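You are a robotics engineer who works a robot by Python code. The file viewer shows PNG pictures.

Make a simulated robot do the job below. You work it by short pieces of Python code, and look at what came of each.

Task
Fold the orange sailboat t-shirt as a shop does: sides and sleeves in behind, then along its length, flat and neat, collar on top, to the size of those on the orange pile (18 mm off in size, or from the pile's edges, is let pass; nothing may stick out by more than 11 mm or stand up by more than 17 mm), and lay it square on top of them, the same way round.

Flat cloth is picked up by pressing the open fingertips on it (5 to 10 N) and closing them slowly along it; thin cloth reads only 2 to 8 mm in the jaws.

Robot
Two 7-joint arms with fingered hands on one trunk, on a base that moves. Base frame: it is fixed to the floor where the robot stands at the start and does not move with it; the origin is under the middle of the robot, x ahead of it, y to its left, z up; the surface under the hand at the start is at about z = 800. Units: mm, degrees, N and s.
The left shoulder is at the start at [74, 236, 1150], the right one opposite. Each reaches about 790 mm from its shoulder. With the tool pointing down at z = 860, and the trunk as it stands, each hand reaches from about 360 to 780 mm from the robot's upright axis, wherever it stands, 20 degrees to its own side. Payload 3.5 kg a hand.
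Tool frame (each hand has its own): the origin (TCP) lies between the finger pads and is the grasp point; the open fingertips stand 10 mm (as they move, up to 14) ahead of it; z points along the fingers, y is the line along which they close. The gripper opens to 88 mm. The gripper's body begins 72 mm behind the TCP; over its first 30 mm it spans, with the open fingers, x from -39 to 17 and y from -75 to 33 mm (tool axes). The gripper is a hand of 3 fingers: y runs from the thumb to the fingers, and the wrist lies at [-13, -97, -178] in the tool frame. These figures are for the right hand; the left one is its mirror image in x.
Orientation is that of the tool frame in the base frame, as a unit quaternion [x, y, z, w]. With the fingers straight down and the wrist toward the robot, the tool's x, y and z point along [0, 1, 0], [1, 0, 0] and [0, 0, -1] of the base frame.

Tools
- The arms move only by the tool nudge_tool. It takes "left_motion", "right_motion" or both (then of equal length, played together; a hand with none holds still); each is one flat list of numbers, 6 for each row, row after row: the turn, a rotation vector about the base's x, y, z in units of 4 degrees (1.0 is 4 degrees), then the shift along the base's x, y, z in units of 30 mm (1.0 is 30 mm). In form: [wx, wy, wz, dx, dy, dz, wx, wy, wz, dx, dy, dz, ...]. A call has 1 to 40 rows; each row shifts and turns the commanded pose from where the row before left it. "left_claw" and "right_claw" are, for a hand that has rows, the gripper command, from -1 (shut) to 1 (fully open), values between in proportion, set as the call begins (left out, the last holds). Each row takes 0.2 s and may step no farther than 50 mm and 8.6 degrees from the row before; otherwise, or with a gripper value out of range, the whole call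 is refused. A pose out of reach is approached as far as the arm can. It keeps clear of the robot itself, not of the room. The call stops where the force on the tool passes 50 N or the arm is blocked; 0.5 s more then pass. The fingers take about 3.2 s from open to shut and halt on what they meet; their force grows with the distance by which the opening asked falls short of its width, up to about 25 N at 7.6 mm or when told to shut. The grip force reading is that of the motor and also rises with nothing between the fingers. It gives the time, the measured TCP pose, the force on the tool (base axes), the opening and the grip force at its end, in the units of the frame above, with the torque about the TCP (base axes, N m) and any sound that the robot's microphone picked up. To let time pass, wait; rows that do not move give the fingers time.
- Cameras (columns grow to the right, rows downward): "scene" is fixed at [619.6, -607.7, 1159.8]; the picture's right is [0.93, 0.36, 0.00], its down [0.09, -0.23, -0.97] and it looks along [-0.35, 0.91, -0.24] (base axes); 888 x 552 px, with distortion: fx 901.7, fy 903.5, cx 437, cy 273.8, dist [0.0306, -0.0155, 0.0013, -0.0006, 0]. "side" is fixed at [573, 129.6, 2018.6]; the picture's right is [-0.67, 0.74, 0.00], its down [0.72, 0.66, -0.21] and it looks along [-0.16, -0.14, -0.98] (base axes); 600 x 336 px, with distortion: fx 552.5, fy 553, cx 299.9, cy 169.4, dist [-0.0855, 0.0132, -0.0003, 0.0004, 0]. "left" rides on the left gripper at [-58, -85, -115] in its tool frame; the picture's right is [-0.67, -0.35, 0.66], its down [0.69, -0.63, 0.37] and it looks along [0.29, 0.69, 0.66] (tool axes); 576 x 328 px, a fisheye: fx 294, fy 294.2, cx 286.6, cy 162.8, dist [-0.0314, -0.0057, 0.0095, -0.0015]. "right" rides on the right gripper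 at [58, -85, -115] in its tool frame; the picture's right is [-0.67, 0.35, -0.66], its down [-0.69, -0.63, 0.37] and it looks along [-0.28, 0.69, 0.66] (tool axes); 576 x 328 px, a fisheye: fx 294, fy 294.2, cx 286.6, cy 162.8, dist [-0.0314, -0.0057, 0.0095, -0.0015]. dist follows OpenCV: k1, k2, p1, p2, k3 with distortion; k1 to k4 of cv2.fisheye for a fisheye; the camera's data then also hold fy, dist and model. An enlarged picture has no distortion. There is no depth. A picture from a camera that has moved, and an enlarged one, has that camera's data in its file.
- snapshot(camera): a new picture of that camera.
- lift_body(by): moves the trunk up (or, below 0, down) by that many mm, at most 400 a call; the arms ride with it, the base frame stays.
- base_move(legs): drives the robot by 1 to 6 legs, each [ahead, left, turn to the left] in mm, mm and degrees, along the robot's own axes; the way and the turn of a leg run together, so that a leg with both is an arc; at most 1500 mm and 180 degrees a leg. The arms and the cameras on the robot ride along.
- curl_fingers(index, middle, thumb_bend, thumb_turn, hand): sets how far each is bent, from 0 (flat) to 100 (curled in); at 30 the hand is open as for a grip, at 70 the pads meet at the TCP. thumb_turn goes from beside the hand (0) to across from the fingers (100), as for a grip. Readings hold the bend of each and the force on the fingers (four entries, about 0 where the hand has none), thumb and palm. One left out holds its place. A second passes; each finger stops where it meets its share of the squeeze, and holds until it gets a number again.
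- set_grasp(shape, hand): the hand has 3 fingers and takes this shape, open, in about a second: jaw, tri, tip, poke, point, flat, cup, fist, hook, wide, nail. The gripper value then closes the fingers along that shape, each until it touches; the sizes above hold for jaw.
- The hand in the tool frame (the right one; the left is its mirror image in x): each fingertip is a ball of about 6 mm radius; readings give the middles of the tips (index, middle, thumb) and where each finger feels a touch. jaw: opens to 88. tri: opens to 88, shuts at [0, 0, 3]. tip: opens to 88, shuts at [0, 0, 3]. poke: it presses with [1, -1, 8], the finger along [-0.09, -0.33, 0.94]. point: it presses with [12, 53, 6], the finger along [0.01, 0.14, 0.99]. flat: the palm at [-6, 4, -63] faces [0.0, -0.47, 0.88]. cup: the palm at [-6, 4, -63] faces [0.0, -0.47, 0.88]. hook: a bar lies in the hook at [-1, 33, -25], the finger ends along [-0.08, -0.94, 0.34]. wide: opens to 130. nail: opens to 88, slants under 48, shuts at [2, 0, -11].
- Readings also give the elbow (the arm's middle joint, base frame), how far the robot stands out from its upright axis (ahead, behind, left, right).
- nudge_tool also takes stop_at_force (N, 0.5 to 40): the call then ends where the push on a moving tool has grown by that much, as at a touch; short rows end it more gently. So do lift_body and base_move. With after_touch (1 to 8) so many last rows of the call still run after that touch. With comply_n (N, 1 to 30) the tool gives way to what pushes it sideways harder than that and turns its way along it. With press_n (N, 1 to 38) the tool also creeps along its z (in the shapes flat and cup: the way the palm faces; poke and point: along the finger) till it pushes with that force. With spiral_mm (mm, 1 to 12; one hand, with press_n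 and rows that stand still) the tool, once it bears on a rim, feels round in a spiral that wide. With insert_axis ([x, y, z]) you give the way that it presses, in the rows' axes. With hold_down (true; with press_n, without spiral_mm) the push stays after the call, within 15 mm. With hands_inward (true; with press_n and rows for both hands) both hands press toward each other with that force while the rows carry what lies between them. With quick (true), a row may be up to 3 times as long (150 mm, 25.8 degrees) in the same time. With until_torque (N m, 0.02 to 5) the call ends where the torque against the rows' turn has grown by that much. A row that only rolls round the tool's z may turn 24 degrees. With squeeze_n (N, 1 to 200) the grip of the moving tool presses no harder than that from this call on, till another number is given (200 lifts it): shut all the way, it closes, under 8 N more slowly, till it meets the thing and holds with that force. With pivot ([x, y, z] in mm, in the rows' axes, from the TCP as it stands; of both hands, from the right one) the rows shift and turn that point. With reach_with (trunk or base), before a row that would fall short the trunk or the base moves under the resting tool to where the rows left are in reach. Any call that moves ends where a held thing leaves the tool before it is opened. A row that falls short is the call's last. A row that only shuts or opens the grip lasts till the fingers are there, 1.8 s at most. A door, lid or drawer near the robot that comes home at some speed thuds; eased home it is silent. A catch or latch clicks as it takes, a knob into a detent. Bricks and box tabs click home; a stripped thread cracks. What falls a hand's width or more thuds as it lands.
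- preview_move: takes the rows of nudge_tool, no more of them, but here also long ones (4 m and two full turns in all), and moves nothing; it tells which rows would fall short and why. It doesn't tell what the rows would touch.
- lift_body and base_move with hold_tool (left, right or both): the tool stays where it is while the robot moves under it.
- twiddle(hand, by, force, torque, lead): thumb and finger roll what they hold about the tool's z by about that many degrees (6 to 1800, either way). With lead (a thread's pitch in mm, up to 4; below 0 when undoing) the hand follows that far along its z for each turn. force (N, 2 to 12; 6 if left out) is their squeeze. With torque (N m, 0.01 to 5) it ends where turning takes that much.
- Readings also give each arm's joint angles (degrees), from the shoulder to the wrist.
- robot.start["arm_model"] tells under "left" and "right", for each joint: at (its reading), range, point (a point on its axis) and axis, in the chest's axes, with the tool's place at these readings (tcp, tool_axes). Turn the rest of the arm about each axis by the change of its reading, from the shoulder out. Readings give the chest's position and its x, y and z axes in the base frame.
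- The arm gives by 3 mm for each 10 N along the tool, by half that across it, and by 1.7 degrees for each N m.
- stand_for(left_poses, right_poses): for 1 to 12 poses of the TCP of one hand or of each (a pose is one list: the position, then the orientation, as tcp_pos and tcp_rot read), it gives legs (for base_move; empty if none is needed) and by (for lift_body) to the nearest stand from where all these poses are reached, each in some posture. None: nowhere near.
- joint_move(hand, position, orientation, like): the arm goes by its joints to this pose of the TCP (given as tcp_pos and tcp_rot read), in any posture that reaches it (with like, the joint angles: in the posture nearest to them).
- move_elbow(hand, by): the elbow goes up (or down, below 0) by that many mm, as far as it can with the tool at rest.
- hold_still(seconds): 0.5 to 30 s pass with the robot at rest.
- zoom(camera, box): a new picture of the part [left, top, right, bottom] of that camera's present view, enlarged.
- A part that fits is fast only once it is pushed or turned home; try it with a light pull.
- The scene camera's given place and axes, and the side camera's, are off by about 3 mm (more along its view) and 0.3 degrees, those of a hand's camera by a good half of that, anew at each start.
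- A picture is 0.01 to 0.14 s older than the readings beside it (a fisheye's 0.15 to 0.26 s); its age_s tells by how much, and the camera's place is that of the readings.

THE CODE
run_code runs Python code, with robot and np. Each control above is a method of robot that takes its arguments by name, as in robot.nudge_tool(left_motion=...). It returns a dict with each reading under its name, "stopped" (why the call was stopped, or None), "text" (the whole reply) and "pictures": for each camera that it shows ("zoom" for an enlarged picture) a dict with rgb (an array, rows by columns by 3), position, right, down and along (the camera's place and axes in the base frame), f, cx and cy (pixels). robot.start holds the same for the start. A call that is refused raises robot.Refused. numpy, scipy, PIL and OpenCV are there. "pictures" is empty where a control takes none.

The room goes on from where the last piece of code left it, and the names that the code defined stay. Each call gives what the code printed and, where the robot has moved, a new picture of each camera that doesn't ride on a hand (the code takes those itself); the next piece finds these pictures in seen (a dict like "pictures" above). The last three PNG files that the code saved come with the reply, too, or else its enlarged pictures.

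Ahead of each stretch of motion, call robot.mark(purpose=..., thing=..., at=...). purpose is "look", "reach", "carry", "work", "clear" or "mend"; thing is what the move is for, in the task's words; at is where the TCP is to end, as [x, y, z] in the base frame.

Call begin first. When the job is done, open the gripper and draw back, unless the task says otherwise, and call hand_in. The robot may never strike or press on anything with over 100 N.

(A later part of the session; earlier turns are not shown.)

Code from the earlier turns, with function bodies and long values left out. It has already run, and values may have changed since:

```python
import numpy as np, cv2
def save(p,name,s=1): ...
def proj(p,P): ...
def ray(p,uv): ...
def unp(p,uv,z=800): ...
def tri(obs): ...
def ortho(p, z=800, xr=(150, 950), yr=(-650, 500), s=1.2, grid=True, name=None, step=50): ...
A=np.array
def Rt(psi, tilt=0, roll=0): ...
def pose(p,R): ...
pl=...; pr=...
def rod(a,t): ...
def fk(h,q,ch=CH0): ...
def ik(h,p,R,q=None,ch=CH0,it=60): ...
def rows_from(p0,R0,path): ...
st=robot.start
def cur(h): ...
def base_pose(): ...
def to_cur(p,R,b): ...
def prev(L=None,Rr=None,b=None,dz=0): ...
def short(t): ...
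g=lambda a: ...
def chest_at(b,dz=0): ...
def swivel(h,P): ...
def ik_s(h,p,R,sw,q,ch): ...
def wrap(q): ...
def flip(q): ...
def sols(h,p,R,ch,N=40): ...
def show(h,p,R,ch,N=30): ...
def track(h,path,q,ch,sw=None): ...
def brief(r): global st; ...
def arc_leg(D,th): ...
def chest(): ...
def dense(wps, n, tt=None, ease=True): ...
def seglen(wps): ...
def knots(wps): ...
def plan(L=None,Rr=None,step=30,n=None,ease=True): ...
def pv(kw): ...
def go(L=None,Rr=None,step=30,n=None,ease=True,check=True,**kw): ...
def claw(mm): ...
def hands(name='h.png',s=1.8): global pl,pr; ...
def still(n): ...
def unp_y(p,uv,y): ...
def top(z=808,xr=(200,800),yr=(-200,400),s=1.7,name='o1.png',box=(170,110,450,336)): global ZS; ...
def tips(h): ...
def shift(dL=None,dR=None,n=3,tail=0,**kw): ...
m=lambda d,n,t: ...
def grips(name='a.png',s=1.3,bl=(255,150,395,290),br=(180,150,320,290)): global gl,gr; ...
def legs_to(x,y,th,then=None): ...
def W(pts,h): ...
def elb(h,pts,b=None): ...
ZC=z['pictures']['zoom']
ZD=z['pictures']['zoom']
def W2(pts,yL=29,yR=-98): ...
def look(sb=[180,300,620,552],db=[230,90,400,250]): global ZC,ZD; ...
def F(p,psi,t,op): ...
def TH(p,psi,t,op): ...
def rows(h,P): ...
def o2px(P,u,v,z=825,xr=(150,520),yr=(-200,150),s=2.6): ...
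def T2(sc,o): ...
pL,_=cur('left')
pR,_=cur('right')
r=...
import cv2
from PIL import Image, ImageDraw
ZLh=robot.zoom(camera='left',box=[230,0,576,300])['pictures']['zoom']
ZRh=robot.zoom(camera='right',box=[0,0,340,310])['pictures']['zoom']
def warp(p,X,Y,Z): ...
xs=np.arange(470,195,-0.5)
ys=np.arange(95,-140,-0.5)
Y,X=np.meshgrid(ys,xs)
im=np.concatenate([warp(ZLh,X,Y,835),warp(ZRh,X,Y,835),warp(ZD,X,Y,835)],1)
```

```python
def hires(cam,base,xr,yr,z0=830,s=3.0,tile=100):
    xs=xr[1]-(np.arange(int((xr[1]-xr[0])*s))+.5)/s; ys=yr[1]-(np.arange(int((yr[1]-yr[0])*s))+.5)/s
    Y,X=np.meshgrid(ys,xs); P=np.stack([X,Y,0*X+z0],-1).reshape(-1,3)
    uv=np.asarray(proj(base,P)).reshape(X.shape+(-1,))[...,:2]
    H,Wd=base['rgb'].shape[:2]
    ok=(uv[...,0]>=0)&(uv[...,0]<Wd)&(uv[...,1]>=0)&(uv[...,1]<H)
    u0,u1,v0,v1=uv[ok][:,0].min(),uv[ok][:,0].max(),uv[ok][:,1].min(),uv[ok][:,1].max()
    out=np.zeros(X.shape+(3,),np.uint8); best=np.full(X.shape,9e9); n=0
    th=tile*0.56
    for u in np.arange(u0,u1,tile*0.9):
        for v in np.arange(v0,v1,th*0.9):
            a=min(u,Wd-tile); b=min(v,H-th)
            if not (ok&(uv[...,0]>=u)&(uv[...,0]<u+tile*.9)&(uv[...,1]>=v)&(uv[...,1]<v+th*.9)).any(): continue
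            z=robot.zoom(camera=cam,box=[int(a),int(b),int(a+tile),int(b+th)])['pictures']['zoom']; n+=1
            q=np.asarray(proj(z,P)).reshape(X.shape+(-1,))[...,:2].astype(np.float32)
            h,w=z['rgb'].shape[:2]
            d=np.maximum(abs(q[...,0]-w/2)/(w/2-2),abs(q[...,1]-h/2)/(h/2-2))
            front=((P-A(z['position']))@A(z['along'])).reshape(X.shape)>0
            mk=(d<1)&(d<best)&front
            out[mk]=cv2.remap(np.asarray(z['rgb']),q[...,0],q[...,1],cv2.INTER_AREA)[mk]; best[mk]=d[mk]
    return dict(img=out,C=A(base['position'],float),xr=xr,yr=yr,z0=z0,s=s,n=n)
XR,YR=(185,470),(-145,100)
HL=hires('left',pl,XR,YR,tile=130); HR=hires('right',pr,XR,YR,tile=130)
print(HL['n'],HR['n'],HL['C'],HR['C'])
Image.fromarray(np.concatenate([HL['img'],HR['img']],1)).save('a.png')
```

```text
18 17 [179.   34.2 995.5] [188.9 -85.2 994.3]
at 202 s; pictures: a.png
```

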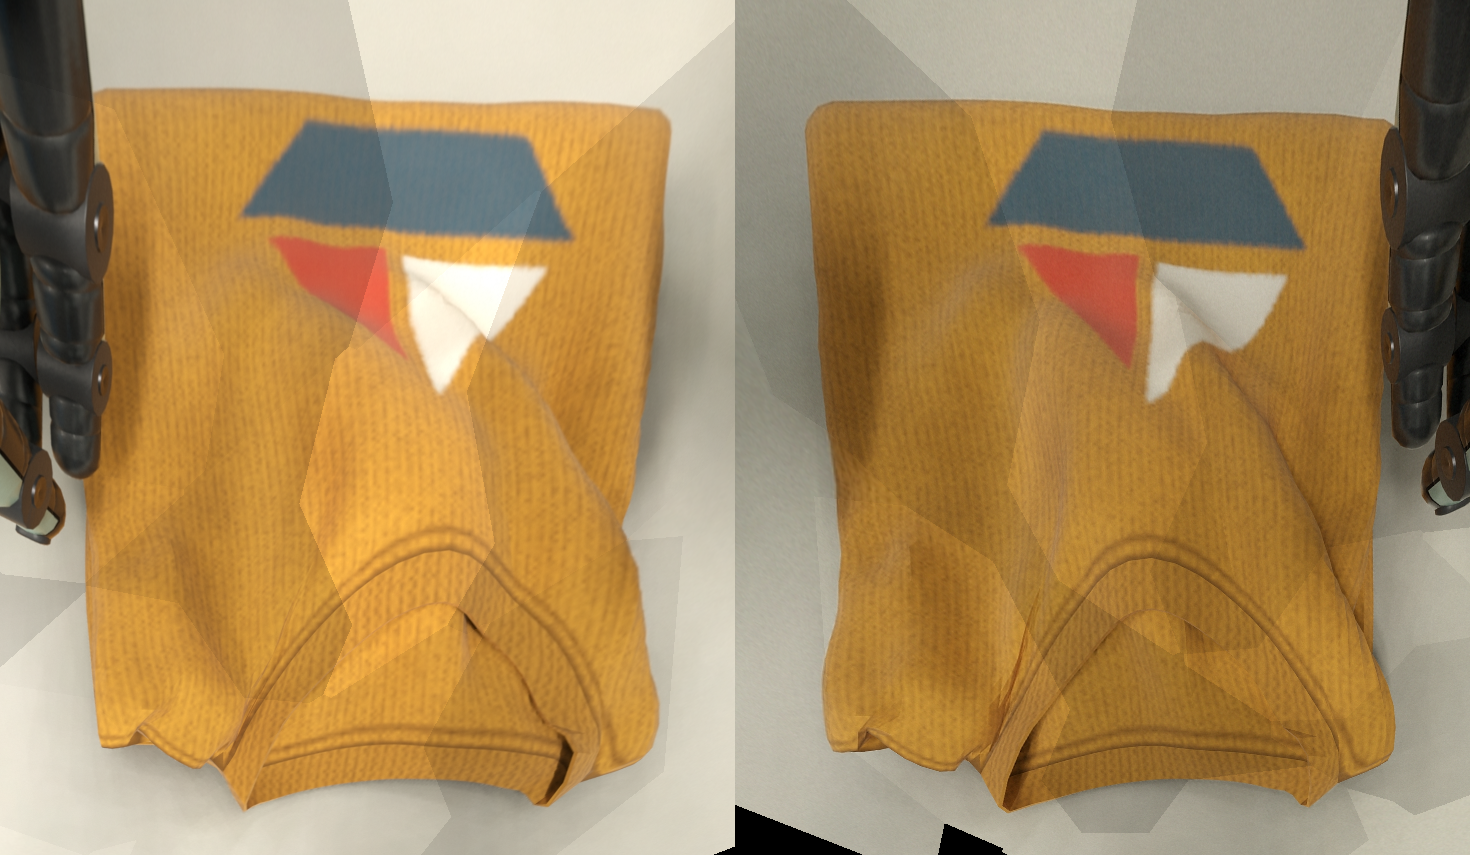

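```python
from scipy import ndimage as ndi
def feat(H):
    g=np.log(H['img'].astype(np.float32).mean(-1)+5)
    a=cv2.GaussianBlur(g,(0,0),1.6); b=cv2.GaussianBlur(a,(1,0),sigmaX=0.01,sigmaY=7)
    f=a-b; f-=cv2.GaussianBlur(f,(0,0),6)
    return np.clip(f,-0.03,0.03)
def samp(H,f,X,Y,z,dx=0,dy=0):
    C=H['C']; k=(C[2]-H['z0'])/(C[2]-z)
    x0=C[0]+(X-C[0])*k+dx; y0=C[1]+(Y-C[1])*k+dy
    return cv2.remap(f,((H['yr'][1]-y0)*H['s']-.5).astype(np.float32),((H['xr'][1]-x0)*H['s']-.5).astype(np.float32),cv2.INTER_LINEAR)
def sweep(Ha,Hb,zs,dxs=(0,),sig=9,s=2.0):
    xr,yr=Ha['xr'],Ha['yr']
    xs=xr[1]-(np.arange(int((xr[1]-xr[0])*s))+.5)/s; ys=yr[1]-(np.arange(int((yr[1]-yr[0])*s))+.5)/s
    Y,X=np.meshgrid(ys,xs); fa,fb=feat(Ha),feat(Hb); G=lambda a:cv2.GaussianBlur(a,(0,0),sig)
    V=np.zeros((len(dxs),len(zs))+X.shape,np.float32)
    for j,z in enumerate(zs):
        a=samp(Ha,fa,X,Y,z); aa=G(a*a)
        for i,dx in enumerate(dxs):
            b=samp(Hb,fb,X,Y,z,dx); V[i,j]=G(a*b)/np.sqrt(aa*G(b*b)+1e-12)
    return V,X,Y
zs=np.arange(812,856,1.0); dxs=np.arange(-5,1.1,0.5)
V,X,Y=sweep(HL,HR,zs,dxs)
mk=(X>230)&(X<430)&(Y>-100)&(Y<60)
for xa,xb in ((225,290),(290,360),(360,430)):
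    mm=mk&(X>xa)&(X<xb); print(xa,[(float(d),round(float(V[i].max(0)[mm].mean()),2)) for i,d in enumerate(dxs)])
```

```text
225 [(-5.0, 0.26), (-4.5, 0.25), (-4.0, 0.25), (-3.5, 0.26), (-3.0, 0.29), (-2.5, 0.35), (-2.0, 0.44), (-1.5, 0.45), (-1.0, 0.39), (-0.5, 0.31), (0.0, 0.28), (0.5, 0.27), (1.0, 0.26)]
290 [(-5.0, 0.2), (-4.5, 0.21), (-4.0, 0.21), (-3.5, 0.23), (-3.0, 0.31), (-2.5, 0.43), (-2.0, 0.45), (-1.5, 0.34), (-1.0, 0.23), (-0.5, 0.21), (0.0, 0.22), (0.5, 0.22), (1.0, 0.22)]
360 [(-5.0, 0.29), (-4.5, 0.39), (-4.0, 0.51), (-3.5, 0.63), (-3.0, 0.69), (-2.5, 0.65), (-2.0, 0.57), (-1.5, 0.49), (-1.0, 0.44), (-0.5, 0.38), (0.0, 0.33), (0.5, 0.29), (1.0, 0.24)]
at 202 s; pictures: none, as the robot has not moved
```

```python
def hmap(V,X,Y,zs,H,name='b.png',lo=815,hi=850,thr=0.33,sel=None):
    Vm=V[sel].max(0) if sel is not None else V.max(0)
    Vs=ndi.gaussian_filter(Vm,(0.7,4,4))
    Z=zs[Vs.argmax(0)]; c=Vs.max(0); Z=ndi.median_filter(Z,9)
    col=cv2.applyColorMap((np.clip((Z-lo)/(hi-lo),0,1)*255).astype(np.uint8),cv2.COLORMAP_JET)[...,::-1].copy()
    col[c<thr]=40
    im=Image.fromarray(col).resize((col.shape[1]*2,col.shape[0]*2)); d=ImageDraw.Draw(im)
    for i in range(20,Z.shape[0],30):
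        d.text((2,i*2),'%d'%X[i,0],fill=(255,255,255))
        for j in range(30,Z.shape[1],30):
            if c[i,j]>thr: d.text((j*2-8,i*2-5),'%d'%(Z[i,j]-800),fill=(0,0,0),font_size=16)
    for j in range(30,Z.shape[1],30): d.text((j*2-8,2),'%d'%Y[0,j],fill=(255,255,255))
    im.save(name); return Z,c
Zm,cm=hmap(V,X,Y,zs,HL,sel=(dxs>=-3.5)&(dxs<=-1))
g=(cm>0.4)&(X>220)&(X<445)&(Y>-120)&(Y<75); print(np.percentile(Zm[g],[5,25,50,75,90,99]))
```

```text
[817. 825. 832. 838. 844. 855.]
at 202 s; pictures: b.png
```

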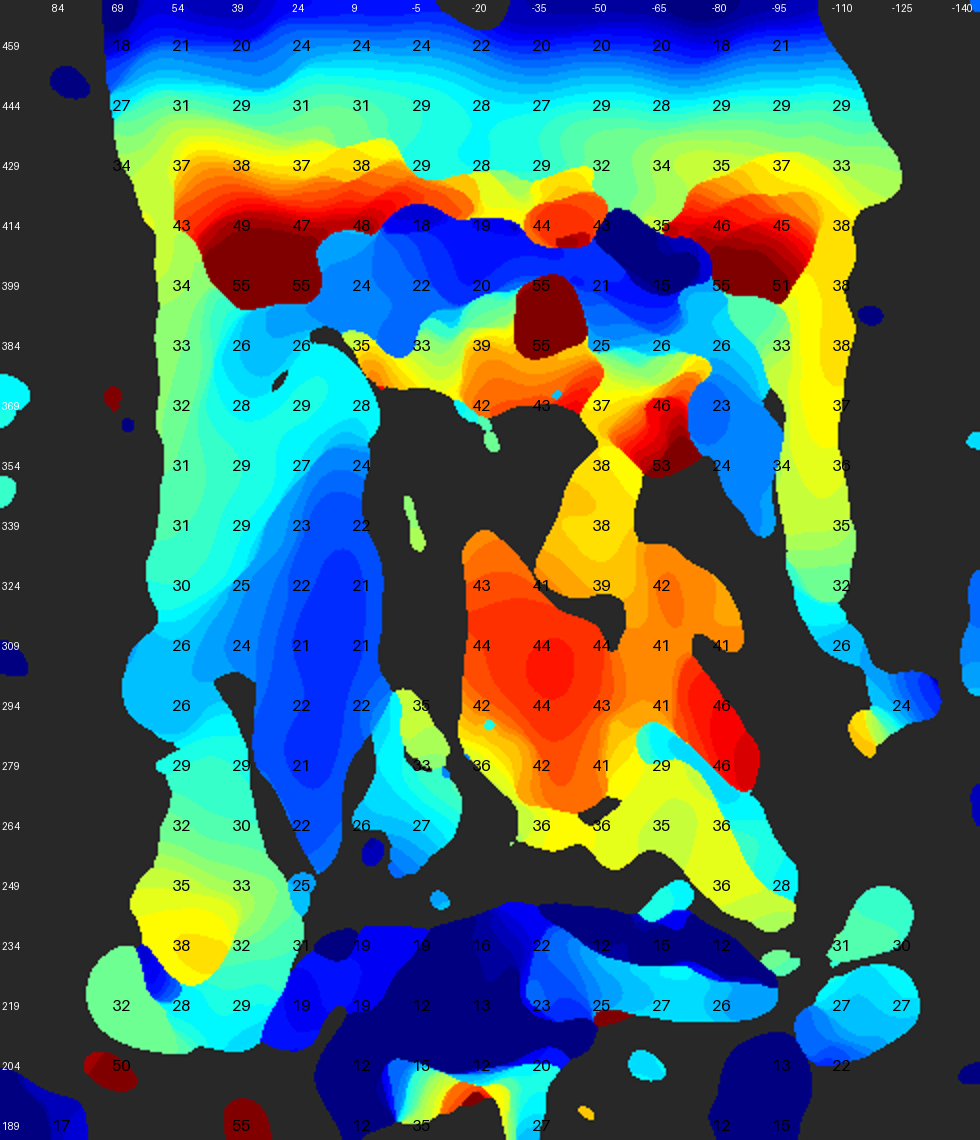

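```python
robot.mark(purpose="work", thing="orange sailboat t-shirt: pat it flat", at=[300,-65,770])
def PALM(h,p,psi,t=28,roll=0):
    R=Rt(psi,t,roll) if roll else Rt(psi,t); return (A(p,float)-R.apply([-6 if h=='right' else 6,4,-63]),R)
r=go([PALM('left',(262,62,925),-10)],[PALM('right',(265,-85,925),14)],n=6)
r=robot.set_grasp(shape='flat',hand='left'); r=robot.set_grasp(shape='flat',hand='right'); brief(r)
print(tips('left'),tips('right'))
print(st['left_bend'],st['right_bend'])
look(sb=[0,250,560,552],db=[230,60,420,250])
ortho(ZD,z=920,xr=(100,470),yr=(-200,150),s=2.6,name='c.png',step=25);
```

```text
t 203.3 stopped None base [-346.2, -21.6, -0.4] chest [-326.9, -21.7, 1143.1]
  left [286.9, 51.9, 867.9] y [0.87, -0.16, 0.47] z [0.46, -0.09, -0.88] F [-1.5, 1.1, -0.9] open 1.2 grip 0.2 q [53, 34, -51, 94, 18, -65, 82]
  right [287.8, -72.6, 867.9] y [0.86, 0.21, 0.47] z [0.45, 0.12, -0.88] F [-1.6, -0.2, 0.1] open 2.0 grip 0.1 q [42, 16, -30, 91, 15, -62, 52]
t 205.1 stopped None base [-346.2, -21.6, -0.4] chest [-326.9, -21.8, 1143.1]
  left [286.8, 51.9, 867.6] y [0.87, -0.15, 0.47] z [0.46, -0.09, -0.88] F [-1.6, 1.2, -0.9] open 80.4 grip 0.0 q [53, 34, -51, 94, 18, -65, 82]
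  right [288.0, -72.8, 868.0] y [0.86, 0.21, 0.47] z [0.45, 0.11, -0.88] F [-1.6, -0.2, 0.1] open 0.0 grip 0.1 q [42, 16, -30, 91, 15, -62, 52]
[[345.7, 30.9, 924.5], [357.8, 48.6, 923.5], [303.9, 13.5, 924.4]] [[344.2, -48.9, 919.1], [358.0, -65.3, 916.1], [298.8, -30.4, 921.6]]
[0.0, 0.0, 32.0, 1.0] [3.0, 5.0, 33.0, 15.0]
at 205 s; pictures: scene, side, a.png, b.png, c.png
```

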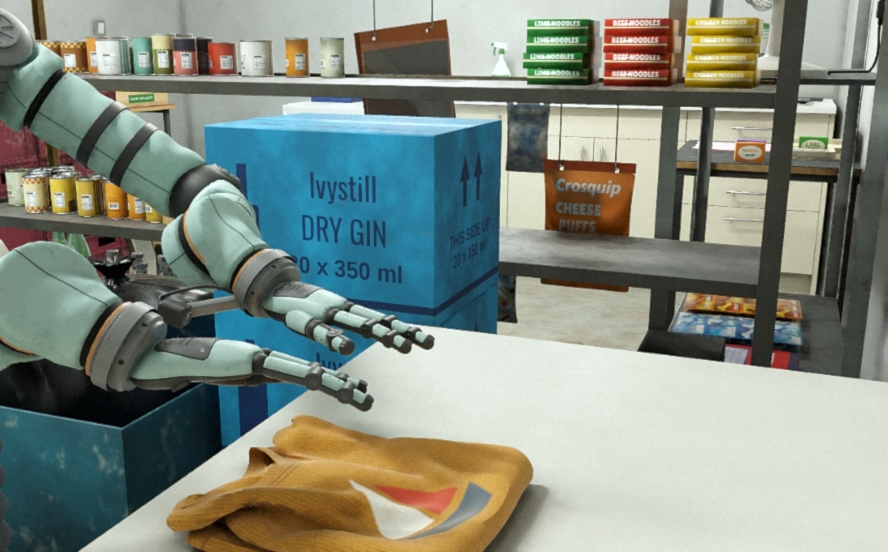

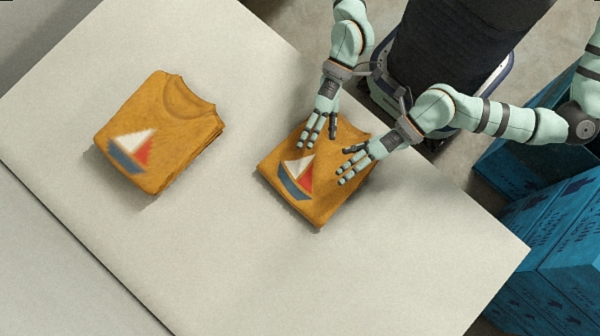

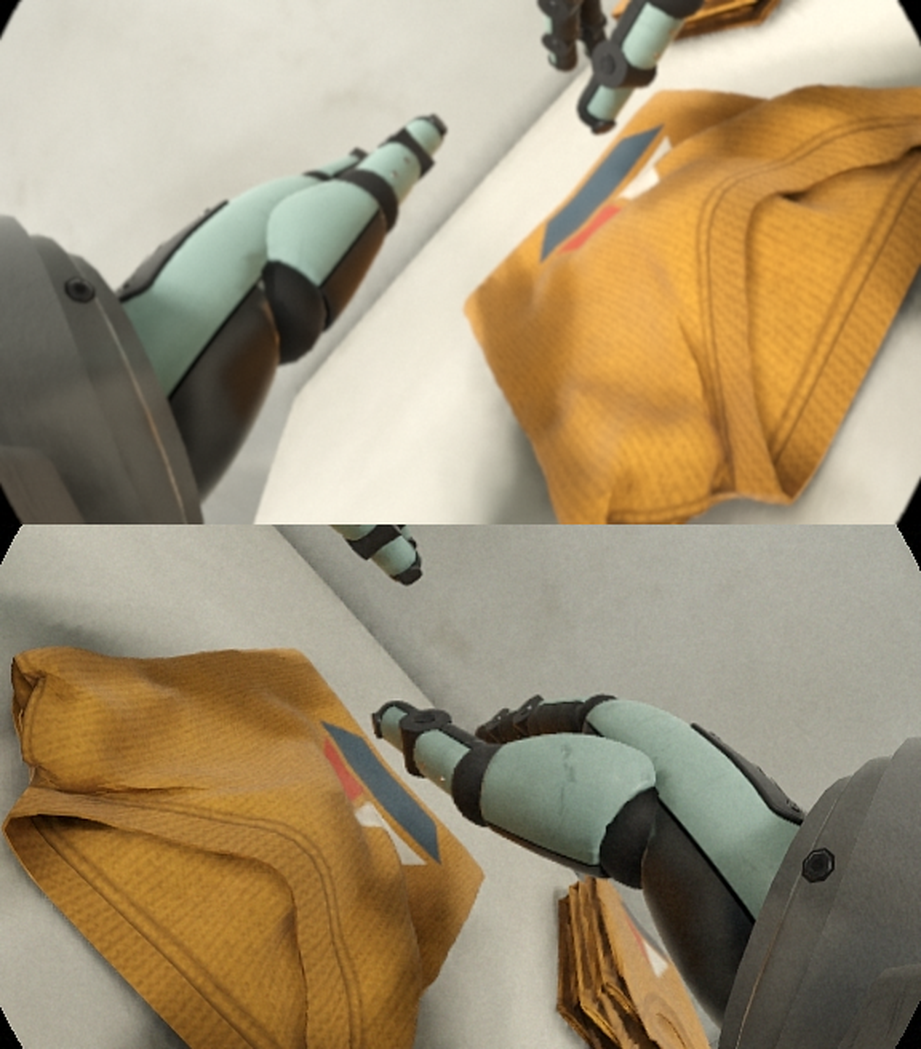

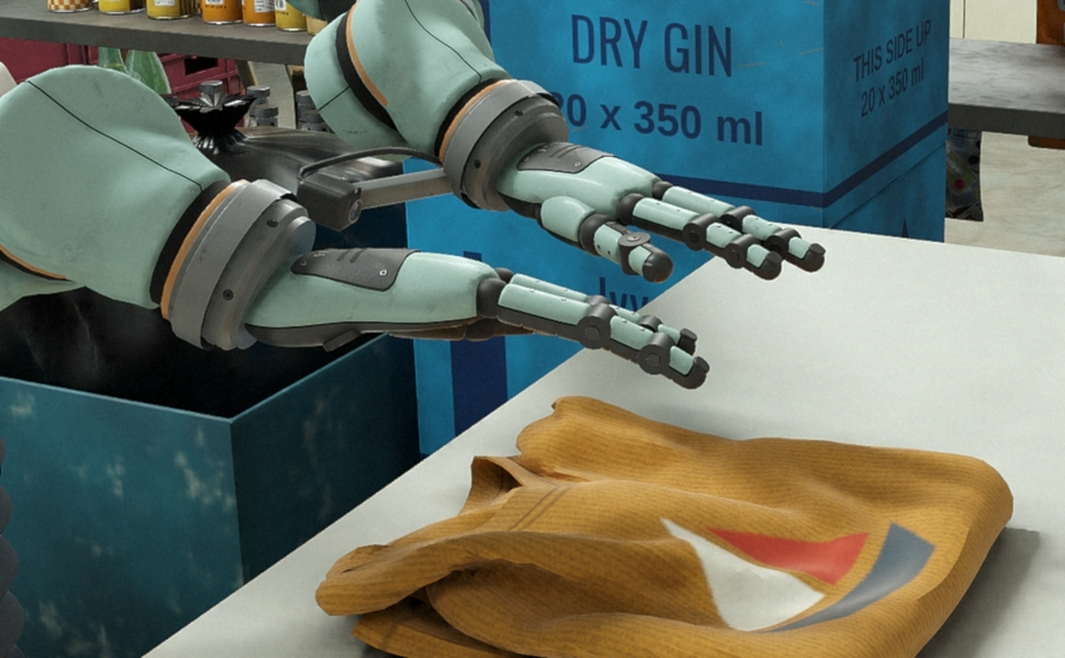

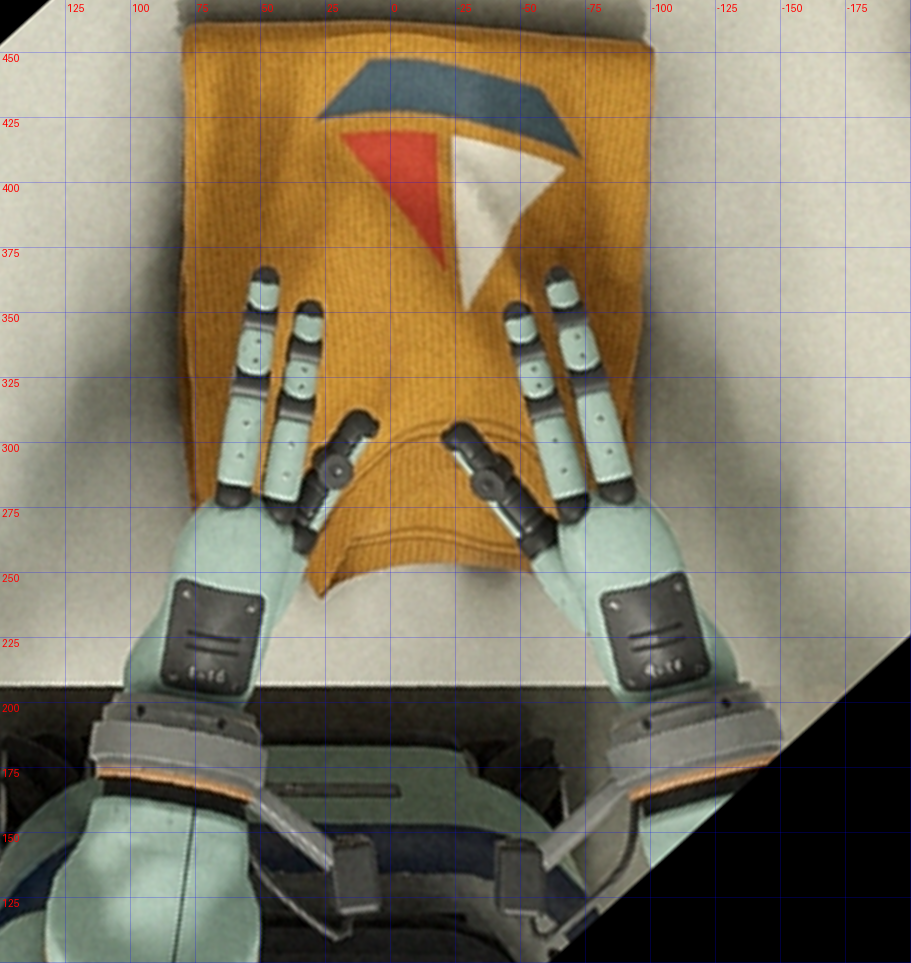

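```python
print(unp_y(ZC,(225/1.2,350/1.2),-108), unp_y(ZC,(335/1.2,349/1.2),-100))
r=go([PALM('left',(262,62,838),-10)],[PALM('right',(268,-83,846),14)],n=7)
r=robot.nudge_tool(left_motion=still(7),right_motion=still(7),press_n=12); brief(r)
print(tips('left'),tips('right'))
for h in ('left','right'):
    p,R=cur(h); print(h,(p+R.apply([0,4,-63])).round(1), st[h+'_finger forces'])
look(sb=[0,250,560,552],db=[230,60,420,250])
ortho(ZD,z=825,xr=(150,520),yr=(-200,150),s=2.6,name='c.png',step=25);
```

```text
[[ 176.8 -108.   915.8]] [[ 222.2 -100.   919.6]]
t 207.0 stopped None base [-346.2, -21.6, -0.4] chest [-327.0, -21.8, 1143.4]
  left [286.3, 51.0, 779.5] y [0.87, -0.16, 0.47] z [0.46, -0.08, -0.88] F [0.7, 1.8, 1.0] open 80.4 grip 0.2 q [49, 29, -56, 82, 2, -54, 88]
  right [292.2, -70.7, 788.3] y [0.86, 0.21, 0.47] z [0.45, 0.11, -0.88] F [-2.4, 0.5, 2.8] open 0.0 grip 0.1 q [40, 14, -33, 78, 3, -46, 53]
t 208.9 stopped None base [-346.2, -21.6, -0.4] chest [-327.7, -21.7, 1143.6]
  left [286.5, 51.2, 762.3] y [0.87, -0.16, 0.47] z [0.46, -0.08, -0.88] F [1.4, 2.4, 3.8] open 0.0 grip 0.0 q [48, 28, -56, 78, -1, -50, 88]
  right [291.5, -70.7, 774.0] y [0.86, 0.21, 0.47] z [0.45, 0.11, -0.88] F [-1.8, 1.0, 2.4] open 0.0 grip 0.0 q [39, 13, -33, 76, 0, -43, 54]
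[[345.6, 29.8, 818.8], [358.9, 47.8, 819.9], [304.7, 12.7, 819.7]] [[348.3, -46.3, 827.2], [362.1, -62.4, 824.9], [306.0, -32.4, 831.3]]
left [261.   55.7 819.9] [0.1, 0.0, 0.0, 0.0, 0.1, 0.0]
right [266.3 -77.1 831.5] [0.1, 0.0, 0.1, 0.0, 0.0, 0.1]
at 211 s; pictures: scene, side, a.png, b.png, c.png
```

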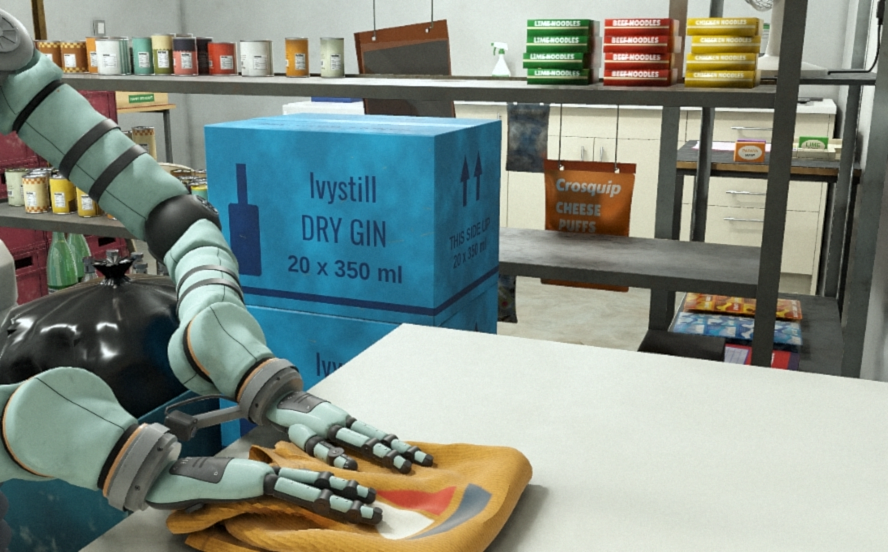

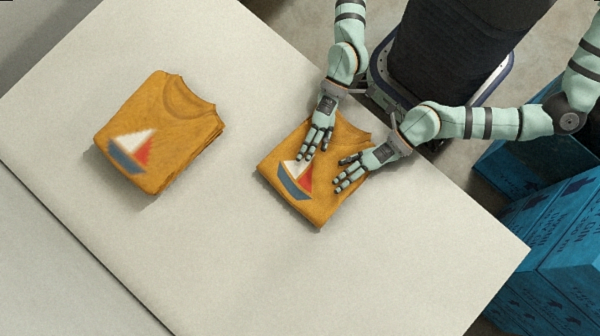

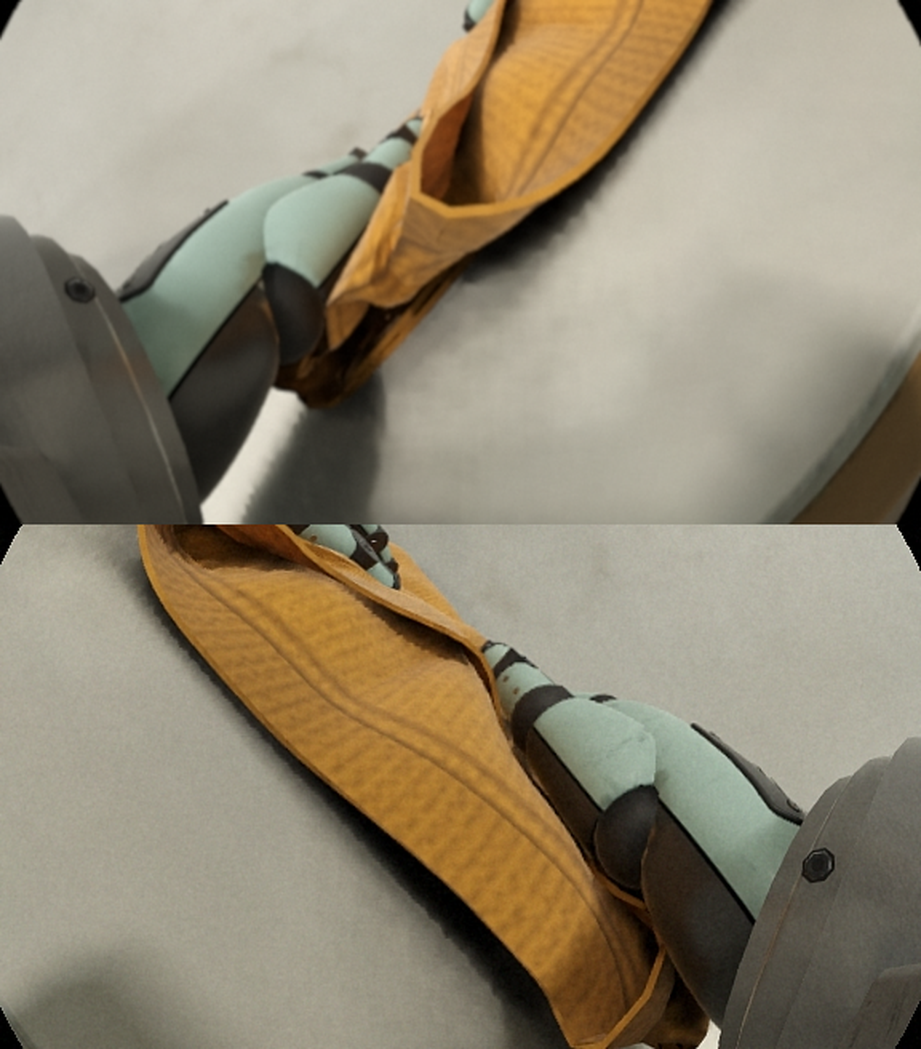

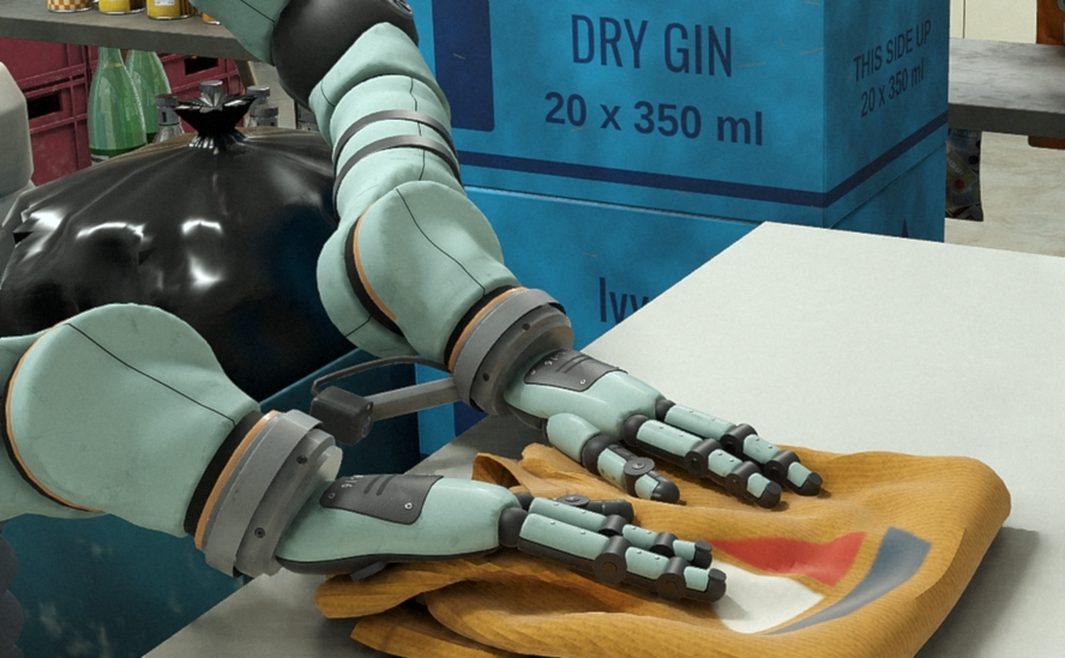

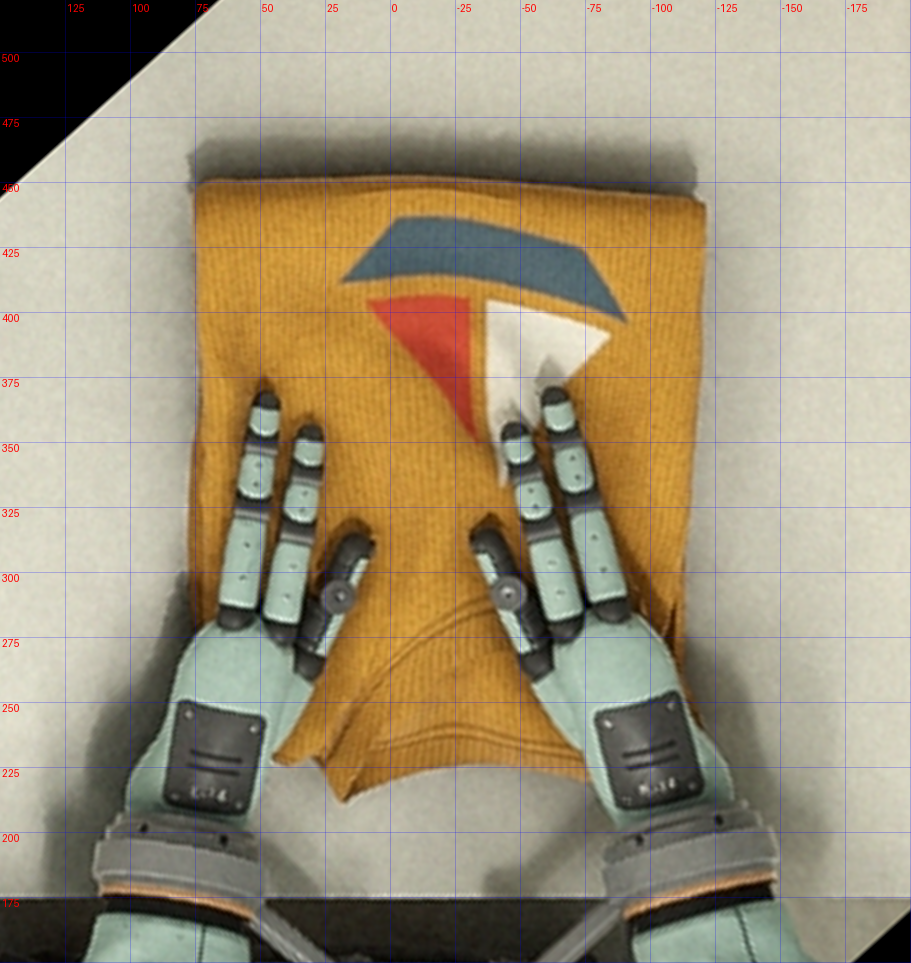

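```python
r=robot.nudge_tool(left_motion=m([0,0,-1],3,6),right_motion=m([0,0,-6],3,6),press_n=14); brief(r)
print(tips('left'),tips('right'))
for h in ('left','right'):
    p,R=cur(h); print(h,(p+R.apply([0,4,-63])).round(1), st[h+'_finger forces'])
look(sb=[0,250,560,552],db=[230,60,420,250])
ortho(ZD,z=825,xr=(150,520),yr=(-200,150),s=2.6,name='c.png',step=25);
```

```text
t 213.5 stopped None base [-346.2, -21.6, -0.4] chest [-330.6, -21.7, 1143.8]
  left [285.7, 50.9, 758.2] y [0.87, -0.15, 0.47] z [0.46, -0.09, -0.88] F [2.8, 3.3, 14.2] open 0.0 grip 0.0 q [48, 27, -56, 77, -2, -49, 89]
  right [291.0, -70.0, 759.9] y [0.86, 0.21, 0.47] z [0.46, 0.12, -0.88] F [-3.1, 1.4, 12.6] open 80.4 grip 0.1 q [39, 12, -33, 72, -3, -39, 54]
[[344.8, 29.9, 814.9], [357.1, 47.4, 814.7], [303.9, 12.7, 815.9]] [[348.3, -45.9, 816.7], [362.7, -62.2, 817.6], [308.0, -36.3, 818.8]]
left [260.2  55.7 815.8] [0.1, 0.0, 0.0, 0.1, 0.1, 0.1]
right [265.6 -76.9 817.3] [0.0, 0.0, 0.0, 0.0, 0.0, 0.0]
at 214 s; pictures: scene, side, a.png, b.png, c.png
```

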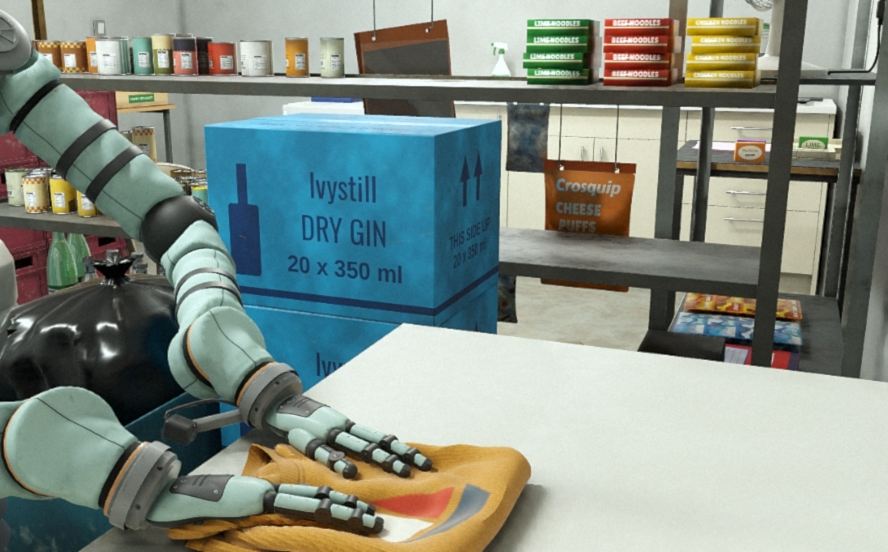

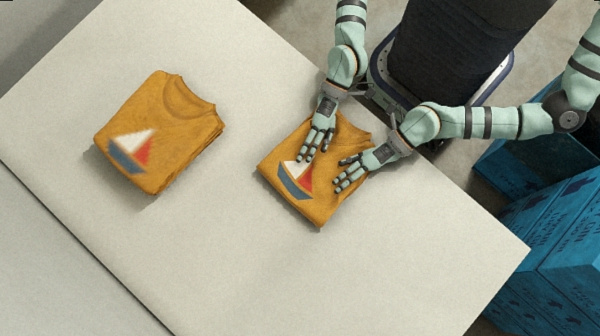

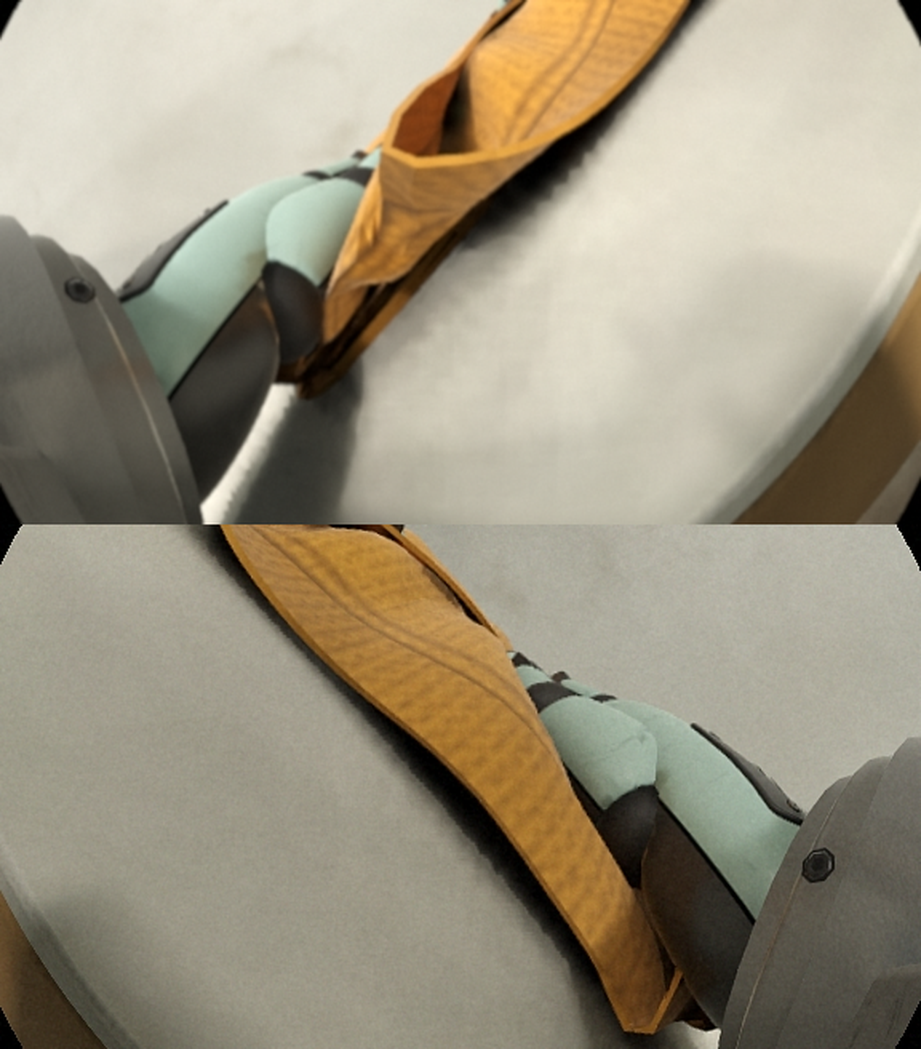

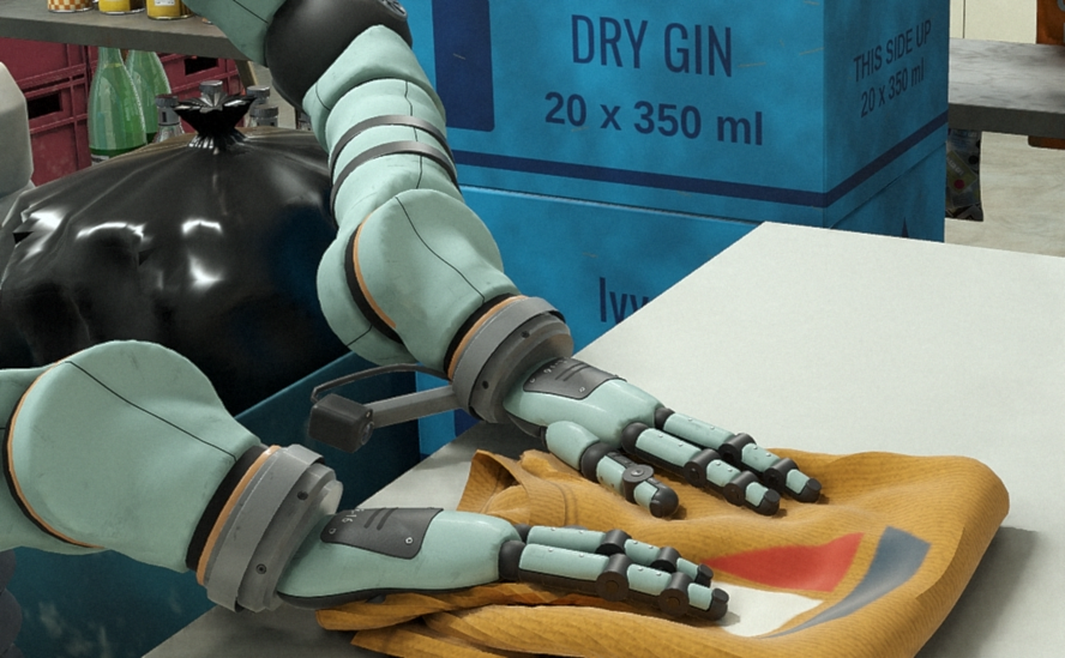

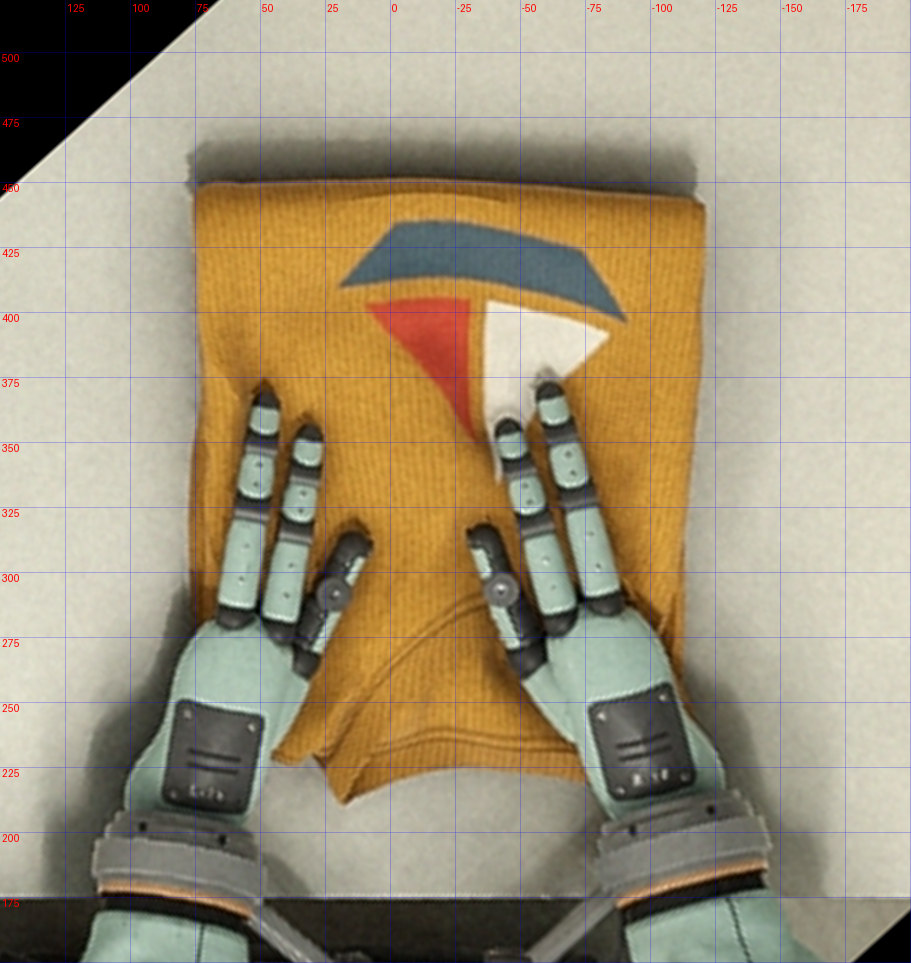

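```python
print(st['left_elbow'],st['right_elbow'])
sc=seen['scene']; sd=seen['side']
print('bin corner',tri([(sc,(122,428)),(sd,(474,160))]))
for z in (750,800,850,880): print(z,unp(sc,(113,280),z),unp(sc,(122,428),z))
pL,RL=cur('left'); pR,RR=cur('right')
for h,p,R in (('left',pL,RL),('right',pR,RR)):
    q,e,pts=ik(h,p+A([-97,0,0]),R,q=A(st[h+'_joint angles'],float),ch=chest_at(st['robot x, y, heading']))
    print(h,q,e,pts[3],pts[5])
for h,s in (('left',1),('right',-1)):
    for t in (55,70):
        q,e,pts=ik(h,A([152,-22+s*72,805]),Rt(-12*s,t),q=A(st[h+'_joint angles'],float),ch=chest_at(st['robot x, y, heading']))
        print(h,t,q,round(e,1),pts[3],pts[5])
Zb=robot.zoom(camera='side',box=[400,0,600,220])['pictures']['zoom']; save(Zb,'a.png',1.6)
```

```text
[-69.0, 299.0, 937.0] [-108.0, -285.0, 894.0]
bin corner (array([ -2.6, 200. , 721.2]), [np.float64(73.3233870635381), np.float64(73.32338706353818)])
750 [[-508.5  674.9  750. ]] [[-45.1 141.9 750. ]]
800 [[-370.9  518.4  800. ]] [[ 36.   50.5 800. ]]
850 [[-233.3  361.9  850. ]] [[117.1 -41.  850. ]]
880 [[-150.7  268.   880. ]] [[165.8 -95.9 880. ]]
left [ 34.7  30.8 -55.7  99.   -4.9 -63.7  91.3] 0.002551062055316359 [-126.   335.7  904.8] [ 24.9  93.7 870.1]
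right [ 22.2  14.1 -34.2  96.   -5.6 -49.3  55.2] 0.48612770755043716 [-189.  -306.5  856. ] [  32.7 -124.5  870.9]
left 55 [ 21.3  29.8 -54.7 103.2 -54.6 -56.7 112.9] 0.0 [-194.3  343.2  875.9] [-42.2 104.2 827.6]
left 70 [ 18.3  24.5 -52.7  91.1 -85.7 -59.5 138.3] 0.3 [-210.6  319.6  861.6] [-41.5 104.2 774.7]
right 55 [ -0.7  -0.4 -20.6 102.2 -76.1  -9.   76.8] 0.4 [-312.1 -246.   837.1] [ -42.2 -148.3  828. ]
right 70 [   1.2    0.6  -21.    90.3 -153.6  -29.3  165.6] 0.2 [-302.4 -250.6  836.4] [ -41.3 -148.   774.9]
at 214 s; pictures: a.png
```

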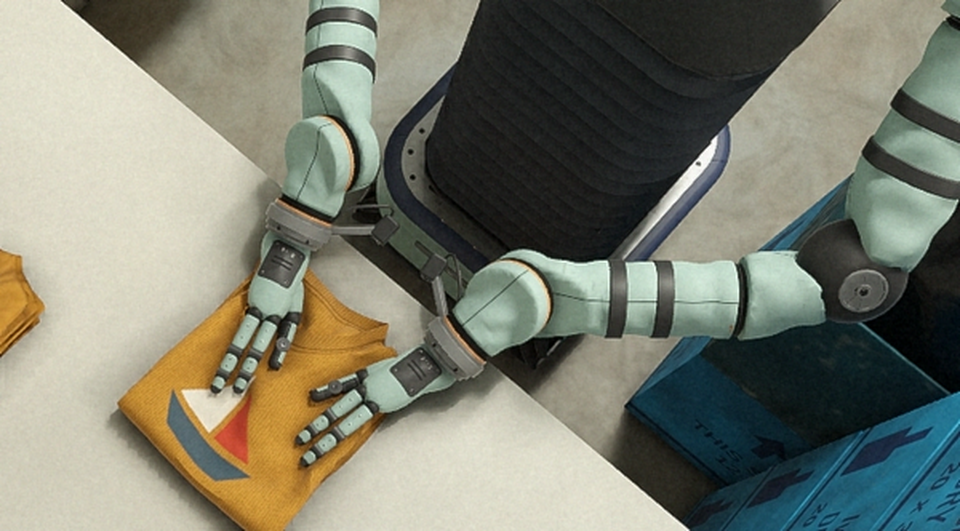

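```python
robot.mark(purpose="work", thing="orange sailboat t-shirt: slide it to the table edge to get a hold under it", at=[190,-10,762])
prof=np.diff(0.5-0.5*np.cos(np.linspace(0,np.pi,13)))
rowsd=[0,0,0,0,0,1.5/30]+[0,0,0,0,0,0]
for f in prof: rowsd+=[0,0,0,float(-97*f/30),0,0]
print(short(robot.preview_move(left_motion=rowsd,right_motion=rowsd)['text']))
r=robot.nudge_tool(left_motion=rowsd,right_motion=rowsd,press_n=6); brief(r)
print(st['left_elbow'],st['right_elbow'])
look(sb=[0,250,560,552],db=[230,40,430,230])
ortho(ZD,z=820,xr=(50,420),yr=(-200,150),s=2.6,name='c.png',step=25);
```

```text
every row is in reach
left fingertips at the last pose, as now bent (base frame): [[248.0, 31.0, 810.0], [261.0, 48.0, 810.0], [207.0, 14.0, 811.0]]
r
t 217.0 stopped None base [-346.2, -21.6, -0.4] chest [-329.0, -21.9, 1143.7]
  left [189.4, 51.0, 759.1] y [0.87, -0.16, 0.47] z [0.46, -0.08, -0.88] F [2.0, 3.8, 4.6] open 0.0 grip 0.0 q [33, 30, -53, 100, -5, -63, 89]
  right [195.0, -70.3, 761.1] y [0.86, 0.21, 0.47] z [0.46, 0.12, -0.88] F [1.9, 1.2, 5.4] open 80.4 grip 0.0 q [22, 12, -33, 96, -6, -50, 54]
[-134.0, 332.0, 901.0] [-192.0, -303.0, 855.0]
at 219 s; pictures: scene, side, a.png, b.png, c.png
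```

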